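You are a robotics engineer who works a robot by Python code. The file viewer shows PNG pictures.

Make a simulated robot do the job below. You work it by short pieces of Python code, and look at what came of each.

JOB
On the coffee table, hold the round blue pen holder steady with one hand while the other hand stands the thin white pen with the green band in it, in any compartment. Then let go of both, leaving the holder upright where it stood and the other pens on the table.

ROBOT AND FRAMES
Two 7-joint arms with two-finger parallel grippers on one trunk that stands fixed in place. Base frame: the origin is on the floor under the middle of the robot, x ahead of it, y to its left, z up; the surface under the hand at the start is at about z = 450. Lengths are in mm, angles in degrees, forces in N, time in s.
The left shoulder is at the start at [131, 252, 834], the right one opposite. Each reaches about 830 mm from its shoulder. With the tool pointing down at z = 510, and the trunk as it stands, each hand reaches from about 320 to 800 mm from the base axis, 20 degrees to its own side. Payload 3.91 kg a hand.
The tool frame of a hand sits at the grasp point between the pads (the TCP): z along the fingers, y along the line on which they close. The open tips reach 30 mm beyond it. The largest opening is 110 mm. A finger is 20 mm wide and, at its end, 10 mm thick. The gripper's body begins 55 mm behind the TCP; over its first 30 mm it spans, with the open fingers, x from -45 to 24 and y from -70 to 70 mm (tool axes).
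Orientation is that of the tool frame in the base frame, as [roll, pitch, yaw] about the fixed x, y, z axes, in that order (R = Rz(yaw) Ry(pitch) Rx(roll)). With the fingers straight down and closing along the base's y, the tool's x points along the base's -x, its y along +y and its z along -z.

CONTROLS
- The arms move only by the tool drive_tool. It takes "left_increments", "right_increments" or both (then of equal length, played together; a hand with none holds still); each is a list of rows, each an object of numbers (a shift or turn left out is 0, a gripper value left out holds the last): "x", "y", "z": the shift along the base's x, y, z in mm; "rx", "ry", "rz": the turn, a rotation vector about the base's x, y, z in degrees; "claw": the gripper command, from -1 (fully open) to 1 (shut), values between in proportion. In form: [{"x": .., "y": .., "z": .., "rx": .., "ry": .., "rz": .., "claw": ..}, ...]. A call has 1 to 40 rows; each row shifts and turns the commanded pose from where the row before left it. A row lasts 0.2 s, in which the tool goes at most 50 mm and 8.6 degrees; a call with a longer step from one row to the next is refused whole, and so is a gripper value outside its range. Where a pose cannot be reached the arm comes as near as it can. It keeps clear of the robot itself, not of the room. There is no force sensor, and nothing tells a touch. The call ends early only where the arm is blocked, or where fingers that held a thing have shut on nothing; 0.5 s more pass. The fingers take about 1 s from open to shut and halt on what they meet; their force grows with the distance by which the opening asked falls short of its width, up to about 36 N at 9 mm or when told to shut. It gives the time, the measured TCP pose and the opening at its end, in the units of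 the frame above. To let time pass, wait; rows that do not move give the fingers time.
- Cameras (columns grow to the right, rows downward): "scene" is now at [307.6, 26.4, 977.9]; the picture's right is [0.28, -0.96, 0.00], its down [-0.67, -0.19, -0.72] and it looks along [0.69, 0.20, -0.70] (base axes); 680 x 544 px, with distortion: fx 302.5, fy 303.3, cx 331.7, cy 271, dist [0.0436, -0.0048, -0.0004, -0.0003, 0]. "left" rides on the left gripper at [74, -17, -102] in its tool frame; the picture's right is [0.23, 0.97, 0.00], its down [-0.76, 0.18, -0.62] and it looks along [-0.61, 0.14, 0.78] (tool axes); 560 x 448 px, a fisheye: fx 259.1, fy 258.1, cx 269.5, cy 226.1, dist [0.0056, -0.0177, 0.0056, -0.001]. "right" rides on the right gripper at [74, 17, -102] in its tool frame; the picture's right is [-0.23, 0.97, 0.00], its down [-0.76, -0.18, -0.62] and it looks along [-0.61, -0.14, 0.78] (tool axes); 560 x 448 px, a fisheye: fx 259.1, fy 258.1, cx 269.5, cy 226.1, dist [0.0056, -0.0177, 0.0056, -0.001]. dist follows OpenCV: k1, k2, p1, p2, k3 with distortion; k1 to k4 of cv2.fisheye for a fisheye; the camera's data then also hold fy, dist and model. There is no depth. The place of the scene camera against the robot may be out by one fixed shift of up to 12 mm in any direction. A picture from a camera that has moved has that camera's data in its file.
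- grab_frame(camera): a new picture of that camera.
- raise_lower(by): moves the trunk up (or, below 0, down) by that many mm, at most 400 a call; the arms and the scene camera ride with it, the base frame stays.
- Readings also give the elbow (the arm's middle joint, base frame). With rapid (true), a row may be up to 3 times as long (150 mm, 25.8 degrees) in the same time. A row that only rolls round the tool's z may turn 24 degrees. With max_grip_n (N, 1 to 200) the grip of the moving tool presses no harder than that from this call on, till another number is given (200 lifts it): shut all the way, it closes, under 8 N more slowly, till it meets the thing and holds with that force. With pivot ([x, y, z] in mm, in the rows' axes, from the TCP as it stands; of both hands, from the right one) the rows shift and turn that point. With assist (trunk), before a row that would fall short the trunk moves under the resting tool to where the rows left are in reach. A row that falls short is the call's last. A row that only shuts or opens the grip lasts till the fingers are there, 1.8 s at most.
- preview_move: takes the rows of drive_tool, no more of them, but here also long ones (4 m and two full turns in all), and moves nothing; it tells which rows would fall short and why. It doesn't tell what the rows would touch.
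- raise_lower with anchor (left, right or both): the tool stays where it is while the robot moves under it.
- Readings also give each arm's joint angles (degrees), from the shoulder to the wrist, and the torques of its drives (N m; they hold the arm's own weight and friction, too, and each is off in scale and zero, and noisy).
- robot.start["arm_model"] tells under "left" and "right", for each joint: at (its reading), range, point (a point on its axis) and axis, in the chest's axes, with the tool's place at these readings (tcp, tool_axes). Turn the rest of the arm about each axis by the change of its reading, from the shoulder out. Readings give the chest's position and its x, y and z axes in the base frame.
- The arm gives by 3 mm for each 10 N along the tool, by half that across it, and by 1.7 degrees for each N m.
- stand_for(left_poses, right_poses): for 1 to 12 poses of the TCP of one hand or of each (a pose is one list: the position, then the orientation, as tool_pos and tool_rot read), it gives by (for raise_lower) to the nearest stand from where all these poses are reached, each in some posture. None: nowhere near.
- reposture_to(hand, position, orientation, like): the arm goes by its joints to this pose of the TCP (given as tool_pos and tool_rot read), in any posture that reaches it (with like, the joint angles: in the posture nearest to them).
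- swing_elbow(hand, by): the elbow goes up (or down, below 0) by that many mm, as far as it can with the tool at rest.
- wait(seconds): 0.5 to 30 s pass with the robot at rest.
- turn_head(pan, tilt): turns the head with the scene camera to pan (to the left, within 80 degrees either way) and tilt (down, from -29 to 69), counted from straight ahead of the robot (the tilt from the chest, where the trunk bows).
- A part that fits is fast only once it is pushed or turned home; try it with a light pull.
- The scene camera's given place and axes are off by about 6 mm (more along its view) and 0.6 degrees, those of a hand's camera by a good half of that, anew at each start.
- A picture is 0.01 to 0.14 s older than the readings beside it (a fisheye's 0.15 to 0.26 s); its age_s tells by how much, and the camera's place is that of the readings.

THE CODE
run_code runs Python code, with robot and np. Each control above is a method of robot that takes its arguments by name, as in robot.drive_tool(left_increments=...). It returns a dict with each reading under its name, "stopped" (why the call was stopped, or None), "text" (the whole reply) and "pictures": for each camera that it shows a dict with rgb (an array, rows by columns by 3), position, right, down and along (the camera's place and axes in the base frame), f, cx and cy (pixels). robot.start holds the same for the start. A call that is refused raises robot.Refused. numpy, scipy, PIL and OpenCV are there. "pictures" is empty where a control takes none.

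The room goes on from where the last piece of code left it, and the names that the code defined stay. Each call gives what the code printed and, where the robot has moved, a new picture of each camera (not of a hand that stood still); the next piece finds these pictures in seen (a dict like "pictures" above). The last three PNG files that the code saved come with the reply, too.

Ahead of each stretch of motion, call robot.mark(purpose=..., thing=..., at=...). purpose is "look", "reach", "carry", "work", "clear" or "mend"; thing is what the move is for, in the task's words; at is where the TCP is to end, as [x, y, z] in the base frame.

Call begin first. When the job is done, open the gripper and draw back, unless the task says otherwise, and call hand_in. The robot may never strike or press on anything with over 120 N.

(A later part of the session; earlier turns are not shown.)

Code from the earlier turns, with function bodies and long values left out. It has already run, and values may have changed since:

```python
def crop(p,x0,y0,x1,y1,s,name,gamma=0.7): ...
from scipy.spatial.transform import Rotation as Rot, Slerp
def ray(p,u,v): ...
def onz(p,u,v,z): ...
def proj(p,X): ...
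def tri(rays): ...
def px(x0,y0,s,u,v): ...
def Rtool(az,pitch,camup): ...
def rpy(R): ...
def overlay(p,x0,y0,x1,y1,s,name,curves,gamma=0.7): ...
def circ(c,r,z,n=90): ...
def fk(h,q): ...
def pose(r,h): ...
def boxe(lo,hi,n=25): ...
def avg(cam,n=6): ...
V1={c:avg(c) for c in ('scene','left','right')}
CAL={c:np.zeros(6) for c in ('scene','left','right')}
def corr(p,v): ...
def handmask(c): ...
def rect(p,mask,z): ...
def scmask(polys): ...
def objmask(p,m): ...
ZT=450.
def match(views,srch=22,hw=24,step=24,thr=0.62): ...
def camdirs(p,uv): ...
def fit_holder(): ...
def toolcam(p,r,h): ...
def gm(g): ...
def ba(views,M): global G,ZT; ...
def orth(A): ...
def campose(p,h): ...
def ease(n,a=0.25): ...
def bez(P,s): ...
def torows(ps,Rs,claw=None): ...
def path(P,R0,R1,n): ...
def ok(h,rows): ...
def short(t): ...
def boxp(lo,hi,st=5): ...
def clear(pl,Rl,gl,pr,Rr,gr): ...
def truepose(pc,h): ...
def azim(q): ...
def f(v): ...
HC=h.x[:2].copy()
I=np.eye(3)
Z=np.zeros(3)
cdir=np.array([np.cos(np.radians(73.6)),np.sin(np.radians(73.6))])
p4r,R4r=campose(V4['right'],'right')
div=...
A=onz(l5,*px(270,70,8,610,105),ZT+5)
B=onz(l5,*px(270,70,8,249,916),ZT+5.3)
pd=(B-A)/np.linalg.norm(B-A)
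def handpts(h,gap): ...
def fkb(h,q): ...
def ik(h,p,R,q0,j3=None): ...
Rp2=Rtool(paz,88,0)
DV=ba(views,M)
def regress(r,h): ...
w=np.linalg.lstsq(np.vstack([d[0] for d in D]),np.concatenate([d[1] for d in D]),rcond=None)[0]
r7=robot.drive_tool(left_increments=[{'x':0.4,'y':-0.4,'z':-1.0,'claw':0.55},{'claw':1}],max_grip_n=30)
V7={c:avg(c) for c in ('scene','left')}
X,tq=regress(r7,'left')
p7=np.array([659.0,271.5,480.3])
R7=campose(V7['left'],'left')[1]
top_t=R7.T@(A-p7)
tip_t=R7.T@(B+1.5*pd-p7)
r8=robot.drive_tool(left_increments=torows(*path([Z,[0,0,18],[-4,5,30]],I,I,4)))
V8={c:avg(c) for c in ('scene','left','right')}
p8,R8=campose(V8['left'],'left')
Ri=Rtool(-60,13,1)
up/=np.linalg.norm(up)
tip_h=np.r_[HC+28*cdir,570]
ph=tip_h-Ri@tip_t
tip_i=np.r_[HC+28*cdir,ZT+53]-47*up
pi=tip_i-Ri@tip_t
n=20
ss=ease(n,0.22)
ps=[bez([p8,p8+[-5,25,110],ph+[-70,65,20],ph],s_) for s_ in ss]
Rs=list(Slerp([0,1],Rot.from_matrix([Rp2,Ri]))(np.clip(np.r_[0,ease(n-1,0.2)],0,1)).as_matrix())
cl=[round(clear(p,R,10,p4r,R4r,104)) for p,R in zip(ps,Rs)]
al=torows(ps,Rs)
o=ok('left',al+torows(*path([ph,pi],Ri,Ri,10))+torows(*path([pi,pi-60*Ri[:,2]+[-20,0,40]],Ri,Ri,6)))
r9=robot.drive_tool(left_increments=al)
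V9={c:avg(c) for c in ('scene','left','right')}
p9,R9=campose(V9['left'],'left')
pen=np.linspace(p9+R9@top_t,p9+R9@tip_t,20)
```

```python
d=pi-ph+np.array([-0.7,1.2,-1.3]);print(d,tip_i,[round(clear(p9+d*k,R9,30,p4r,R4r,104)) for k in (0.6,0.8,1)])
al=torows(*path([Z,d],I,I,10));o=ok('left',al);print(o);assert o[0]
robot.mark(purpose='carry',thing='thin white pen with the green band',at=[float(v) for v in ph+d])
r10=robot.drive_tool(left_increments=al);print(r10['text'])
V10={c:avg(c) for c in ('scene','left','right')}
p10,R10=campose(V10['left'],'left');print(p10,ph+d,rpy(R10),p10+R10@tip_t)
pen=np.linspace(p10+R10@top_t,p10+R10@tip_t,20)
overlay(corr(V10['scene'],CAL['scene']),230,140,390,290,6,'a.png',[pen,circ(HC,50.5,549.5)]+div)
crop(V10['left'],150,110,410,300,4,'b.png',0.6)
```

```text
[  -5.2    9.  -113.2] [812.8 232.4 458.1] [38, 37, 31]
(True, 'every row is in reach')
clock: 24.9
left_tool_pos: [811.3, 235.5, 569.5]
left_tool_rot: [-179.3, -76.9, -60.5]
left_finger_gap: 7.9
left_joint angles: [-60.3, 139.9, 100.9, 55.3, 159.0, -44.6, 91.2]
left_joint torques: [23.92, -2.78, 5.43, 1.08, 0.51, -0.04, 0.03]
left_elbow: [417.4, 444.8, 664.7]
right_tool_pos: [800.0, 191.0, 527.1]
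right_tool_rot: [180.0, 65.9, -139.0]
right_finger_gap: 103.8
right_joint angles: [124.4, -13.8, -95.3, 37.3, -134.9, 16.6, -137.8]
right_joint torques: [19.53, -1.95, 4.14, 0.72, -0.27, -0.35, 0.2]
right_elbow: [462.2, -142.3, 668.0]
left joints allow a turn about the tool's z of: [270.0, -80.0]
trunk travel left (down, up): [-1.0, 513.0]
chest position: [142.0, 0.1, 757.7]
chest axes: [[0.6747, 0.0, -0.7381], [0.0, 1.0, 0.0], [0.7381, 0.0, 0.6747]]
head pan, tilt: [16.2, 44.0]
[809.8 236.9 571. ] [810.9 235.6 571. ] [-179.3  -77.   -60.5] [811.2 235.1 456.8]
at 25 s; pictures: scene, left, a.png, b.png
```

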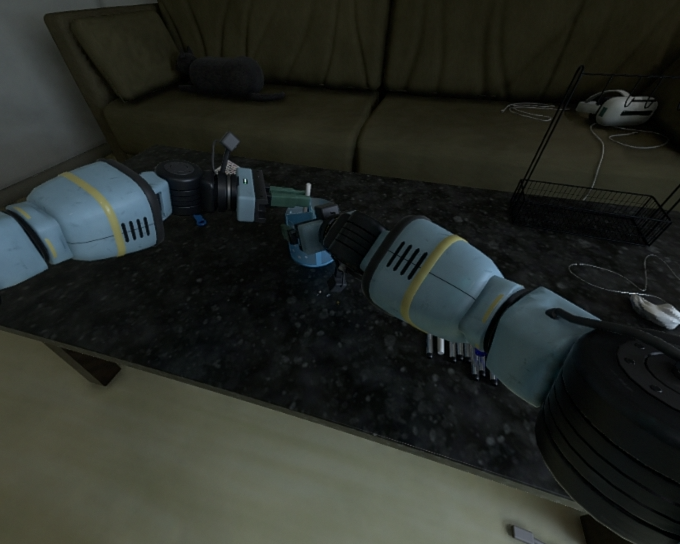

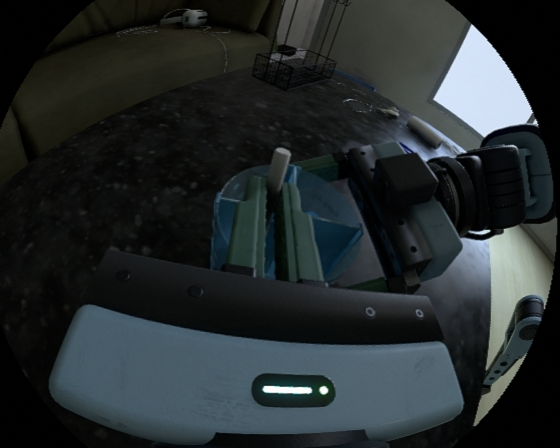

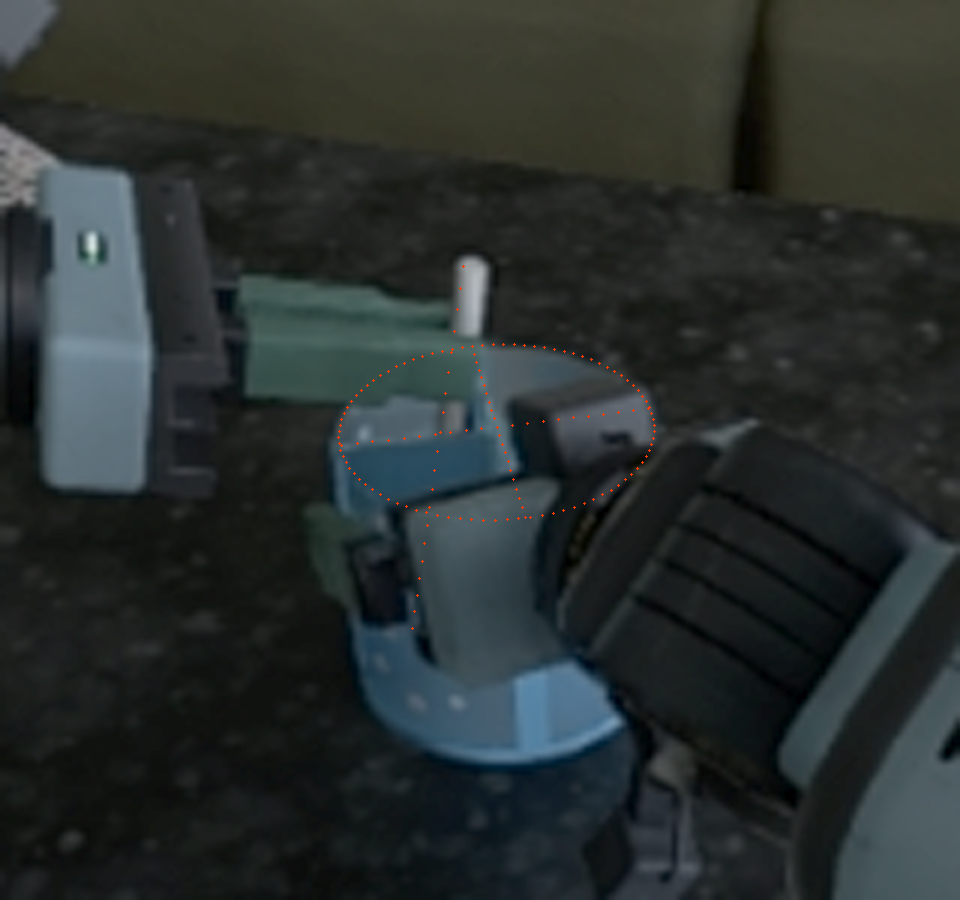

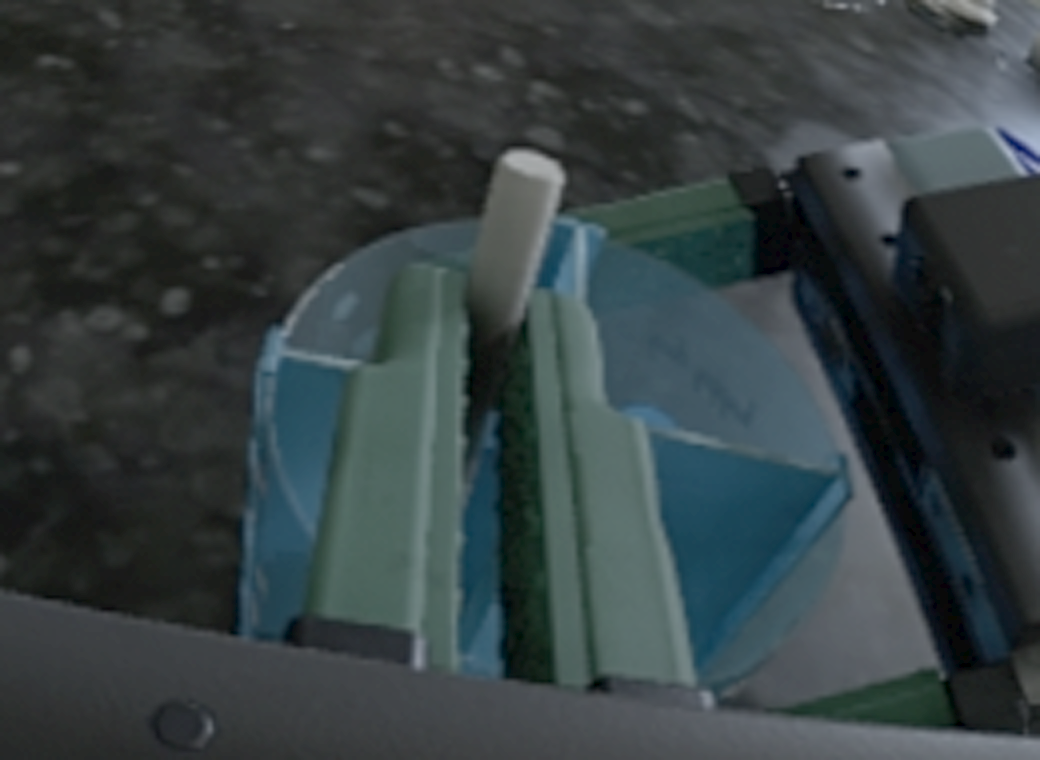

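```python
d=-110*Ri[:,2]+np.array([-35,0,45.])
al=[{'claw':0.35}]+torows(*path([Z,-60*Ri[:,2],d],I,I,7));o=ok('left',al);print(o);assert o[0]
print([round(clear(p10+q,R10,36,p4r,R4r,104)) for q in path([Z,-60*Ri[:,2],d],I,I,7)[0]])
robot.mark(purpose='clear',thing='thin white pen with the green band',at=[float(v) for v in p10+d])
r11=robot.drive_tool(left_increments=al);print(r11['text'])
V11={c:avg(c) for c in ('scene','left','right')}
crop(V11['scene'],230,140,390,290,6,'a.png')
crop(V11['left'],150,110,410,300,4,'b.png',0.6)
```

```text
(True, 'every row is in reach')
[28, 28, 29, 36, 49, 69, 91, 101]
clock: 27.2
left_tool_pos: [722.3, 330.0, 638.1]
left_tool_rot: [-179.4, -76.8, -60.4]
left_finger_gap: 35.7
left_joint angles: [-56.4, 116.2, 99.9, 78.7, 159.8, -45.6, 97.5]
left_joint torques: [17.47, -3.35, 7.08, 0.04, 0.62, 0.13, -0.04]
left_elbow: [324.8, 536.9, 706.6]
right_tool_pos: [799.9, 191.1, 527.1]
right_tool_rot: [180.0, 65.9, -139.0]
right_finger_gap: 103.8
right_joint angles: [124.4, -13.8, -95.3, 37.3, -134.9, 16.6, -137.8]
right_joint torques: [18.39, -2.69, 4.44, 1.64, -0.33, -0.47, 0.22]
right_elbow: [462.2, -142.3, 668.0]
left joints allow a turn about the tool's z of: [270.0, -70.0]
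trunk travel left (down, up): [-1.0, 513.0]
chest position: [142.0, 0.1, 757.7]
chest axes: [[0.6747, 0.0001, -0.7381], [0.0, 1.0, 0.0], [0.7381, 0.0, 0.6747]]
head pan, tilt: [16.2, 44.0]
at 27 s; pictures: scene, left, a.png, b.png
```

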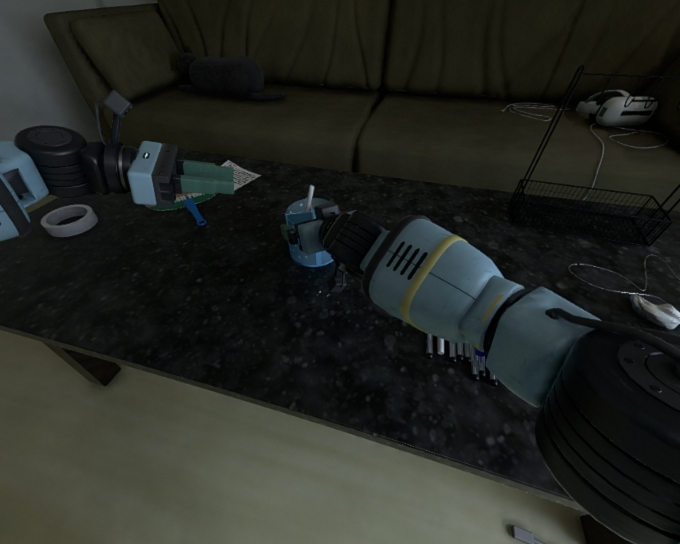

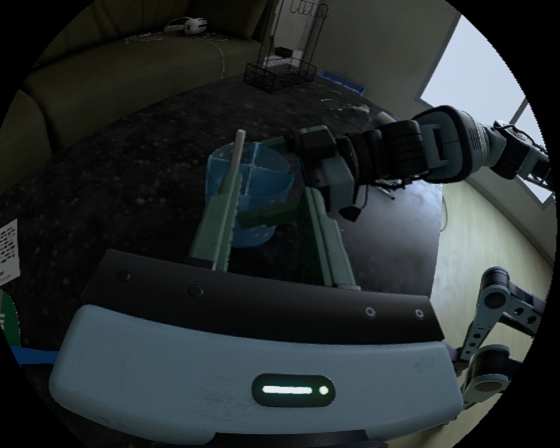

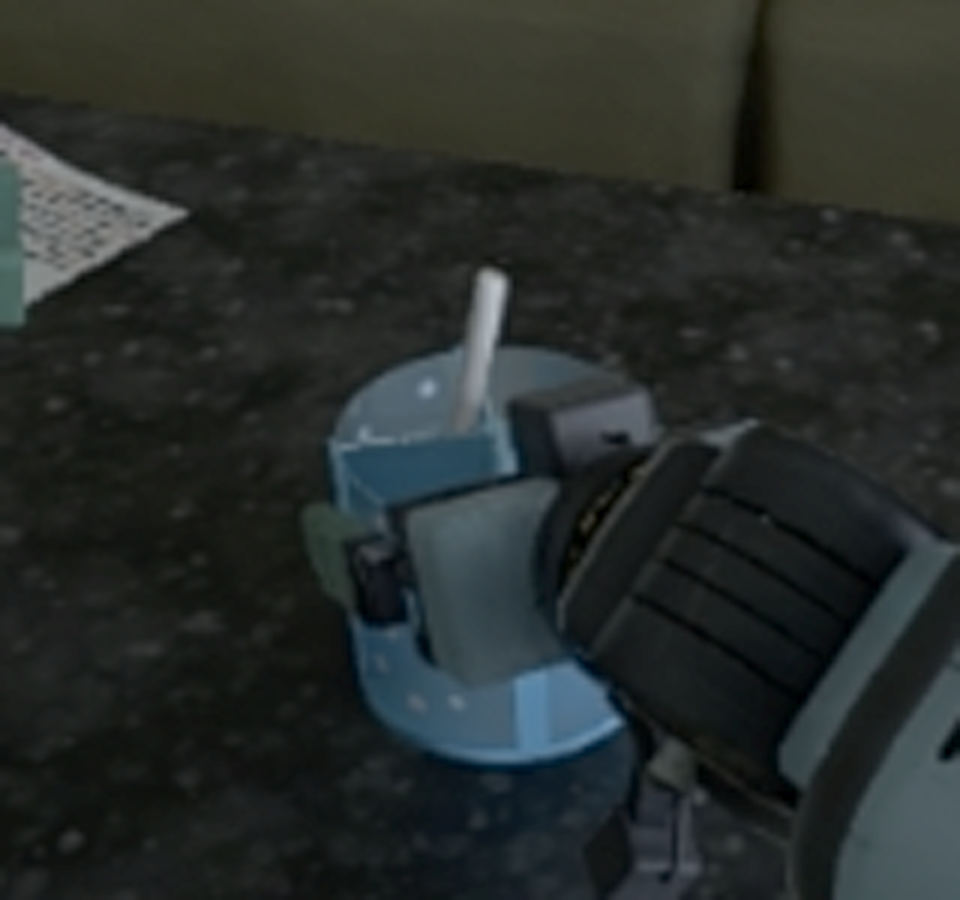

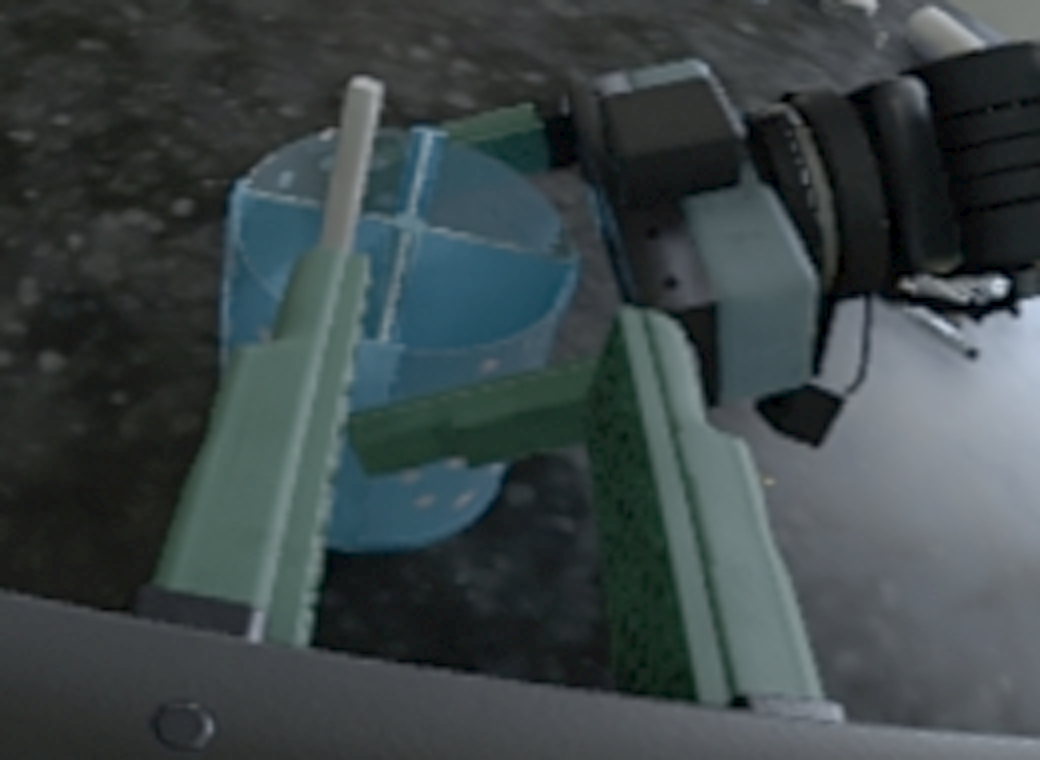

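```python
zr=R4r[:,2];d=-150*zr+np.array([0,-15,35.])
ar=[{'claw':-1}]+torows(*path([Z,-50*zr,-100*zr,d],I,I,10));o=ok('right',ar);print(o);assert o[0]
robot.mark(purpose='clear',thing='round blue pen holder',at=[float(v) for v in p4r+d])
r12=robot.drive_tool(right_increments=ar);print(r12['text'])
V12={c:avg(c) for c in ('scene','left','right')}
overlay(corr(V12['scene'],CAL['scene']),260,170,370,280,8,'a.png',[circ(HC,50.5,549.5),circ(HC,53,ZT)]+div)
both=np.vstack([V1['scene']['rgb'][140:420],V12['scene']['rgb'][140:420]])
crop({'rgb':both},0,0,680,560,2,'b.png')
```

```text
(True, 'every row is in reach')
clock: 30.0
left_tool_pos: [722.7, 329.5, 638.1]
left_tool_rot: [-179.4, -76.9, -60.6]
left_finger_gap: 35.7
left_joint angles: [-56.4, 116.4, 99.9, 78.5, 159.8, -45.7, 97.4]
left_joint torques: [18.24, -4.11, 6.72, 0.55, 0.54, 0.4, 0.09]
left_elbow: [324.8, 536.9, 706.6]
right_tool_pos: [695.6, 85.8, 622.7]
right_tool_rot: [180.0, 65.9, -139.0]
right_finger_gap: 110.0
right_joint angles: [127.6, 17.6, -85.1, 97.0, -150.6, 45.6, -121.2]
right_joint torques: [17.47, -0.95, 8.8, 1.32, -0.65, -0.31, 0.25]
right_elbow: [475.2, -325.2, 688.1]
right joints allow a turn about the tool's z of: [350.0, -100.0]
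trunk travel left (down, up): [-1.0, 513.0]
chest position: [142.0, 0.1, 757.7]
chest axes: [[0.6747, 0.0, -0.7381], [0.0, 1.0, 0.0], [0.7381, 0.0, 0.6747]]
head pan, tilt: [16.2, 44.0]
at 30 s; pictures: scene, right, a.png, b.png
```

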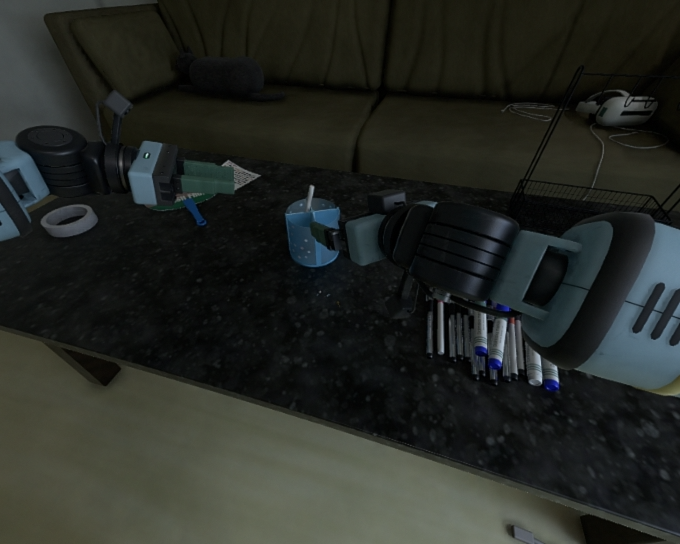

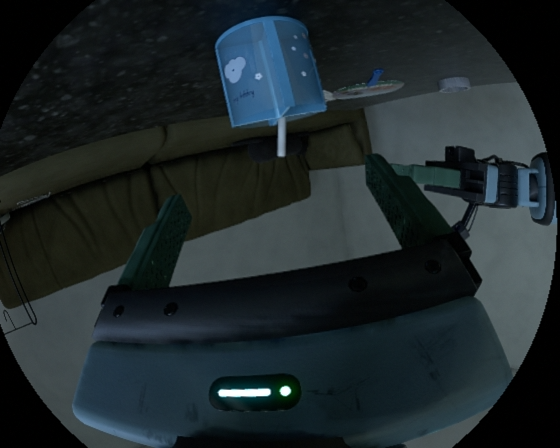

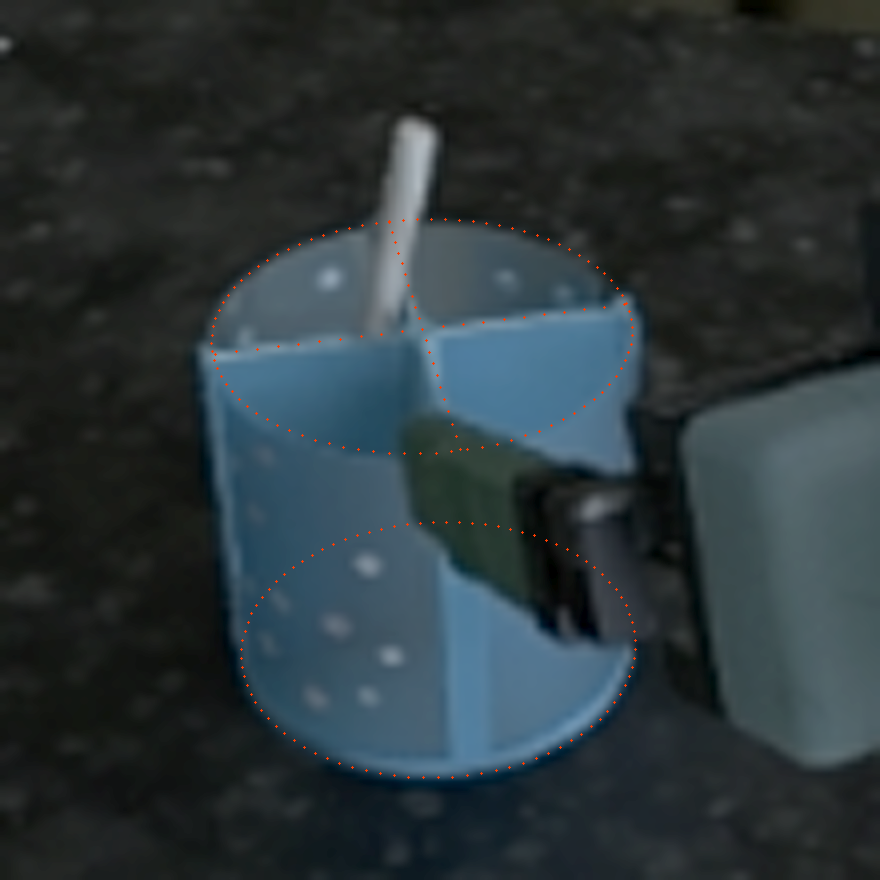

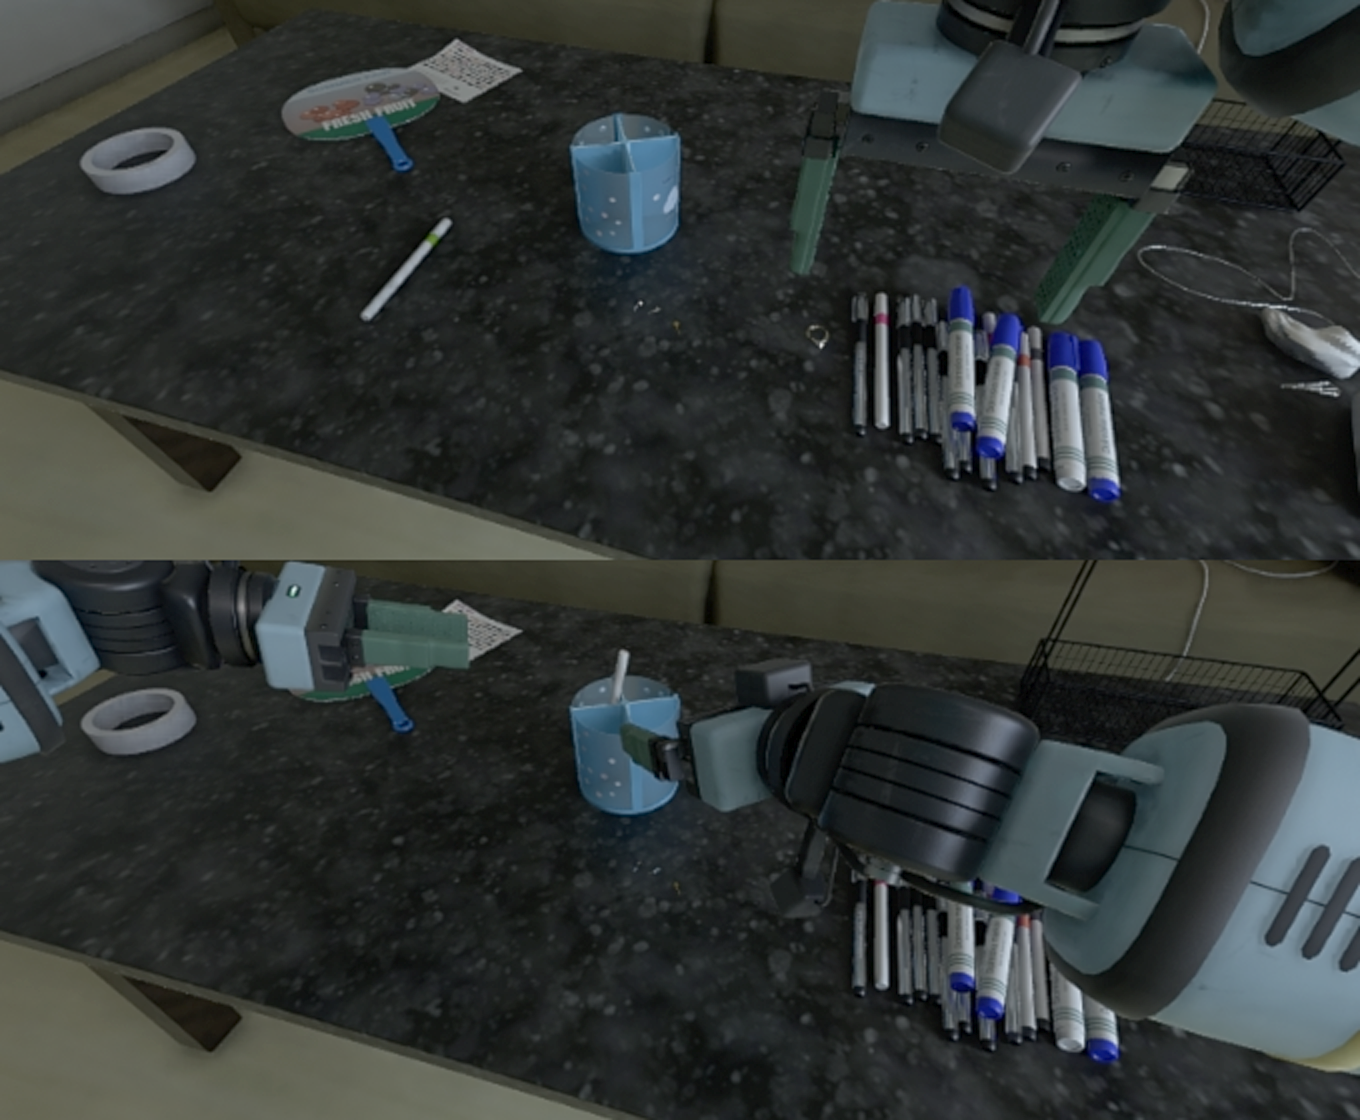

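Request:
hand_in()

```text
Handed in.
```

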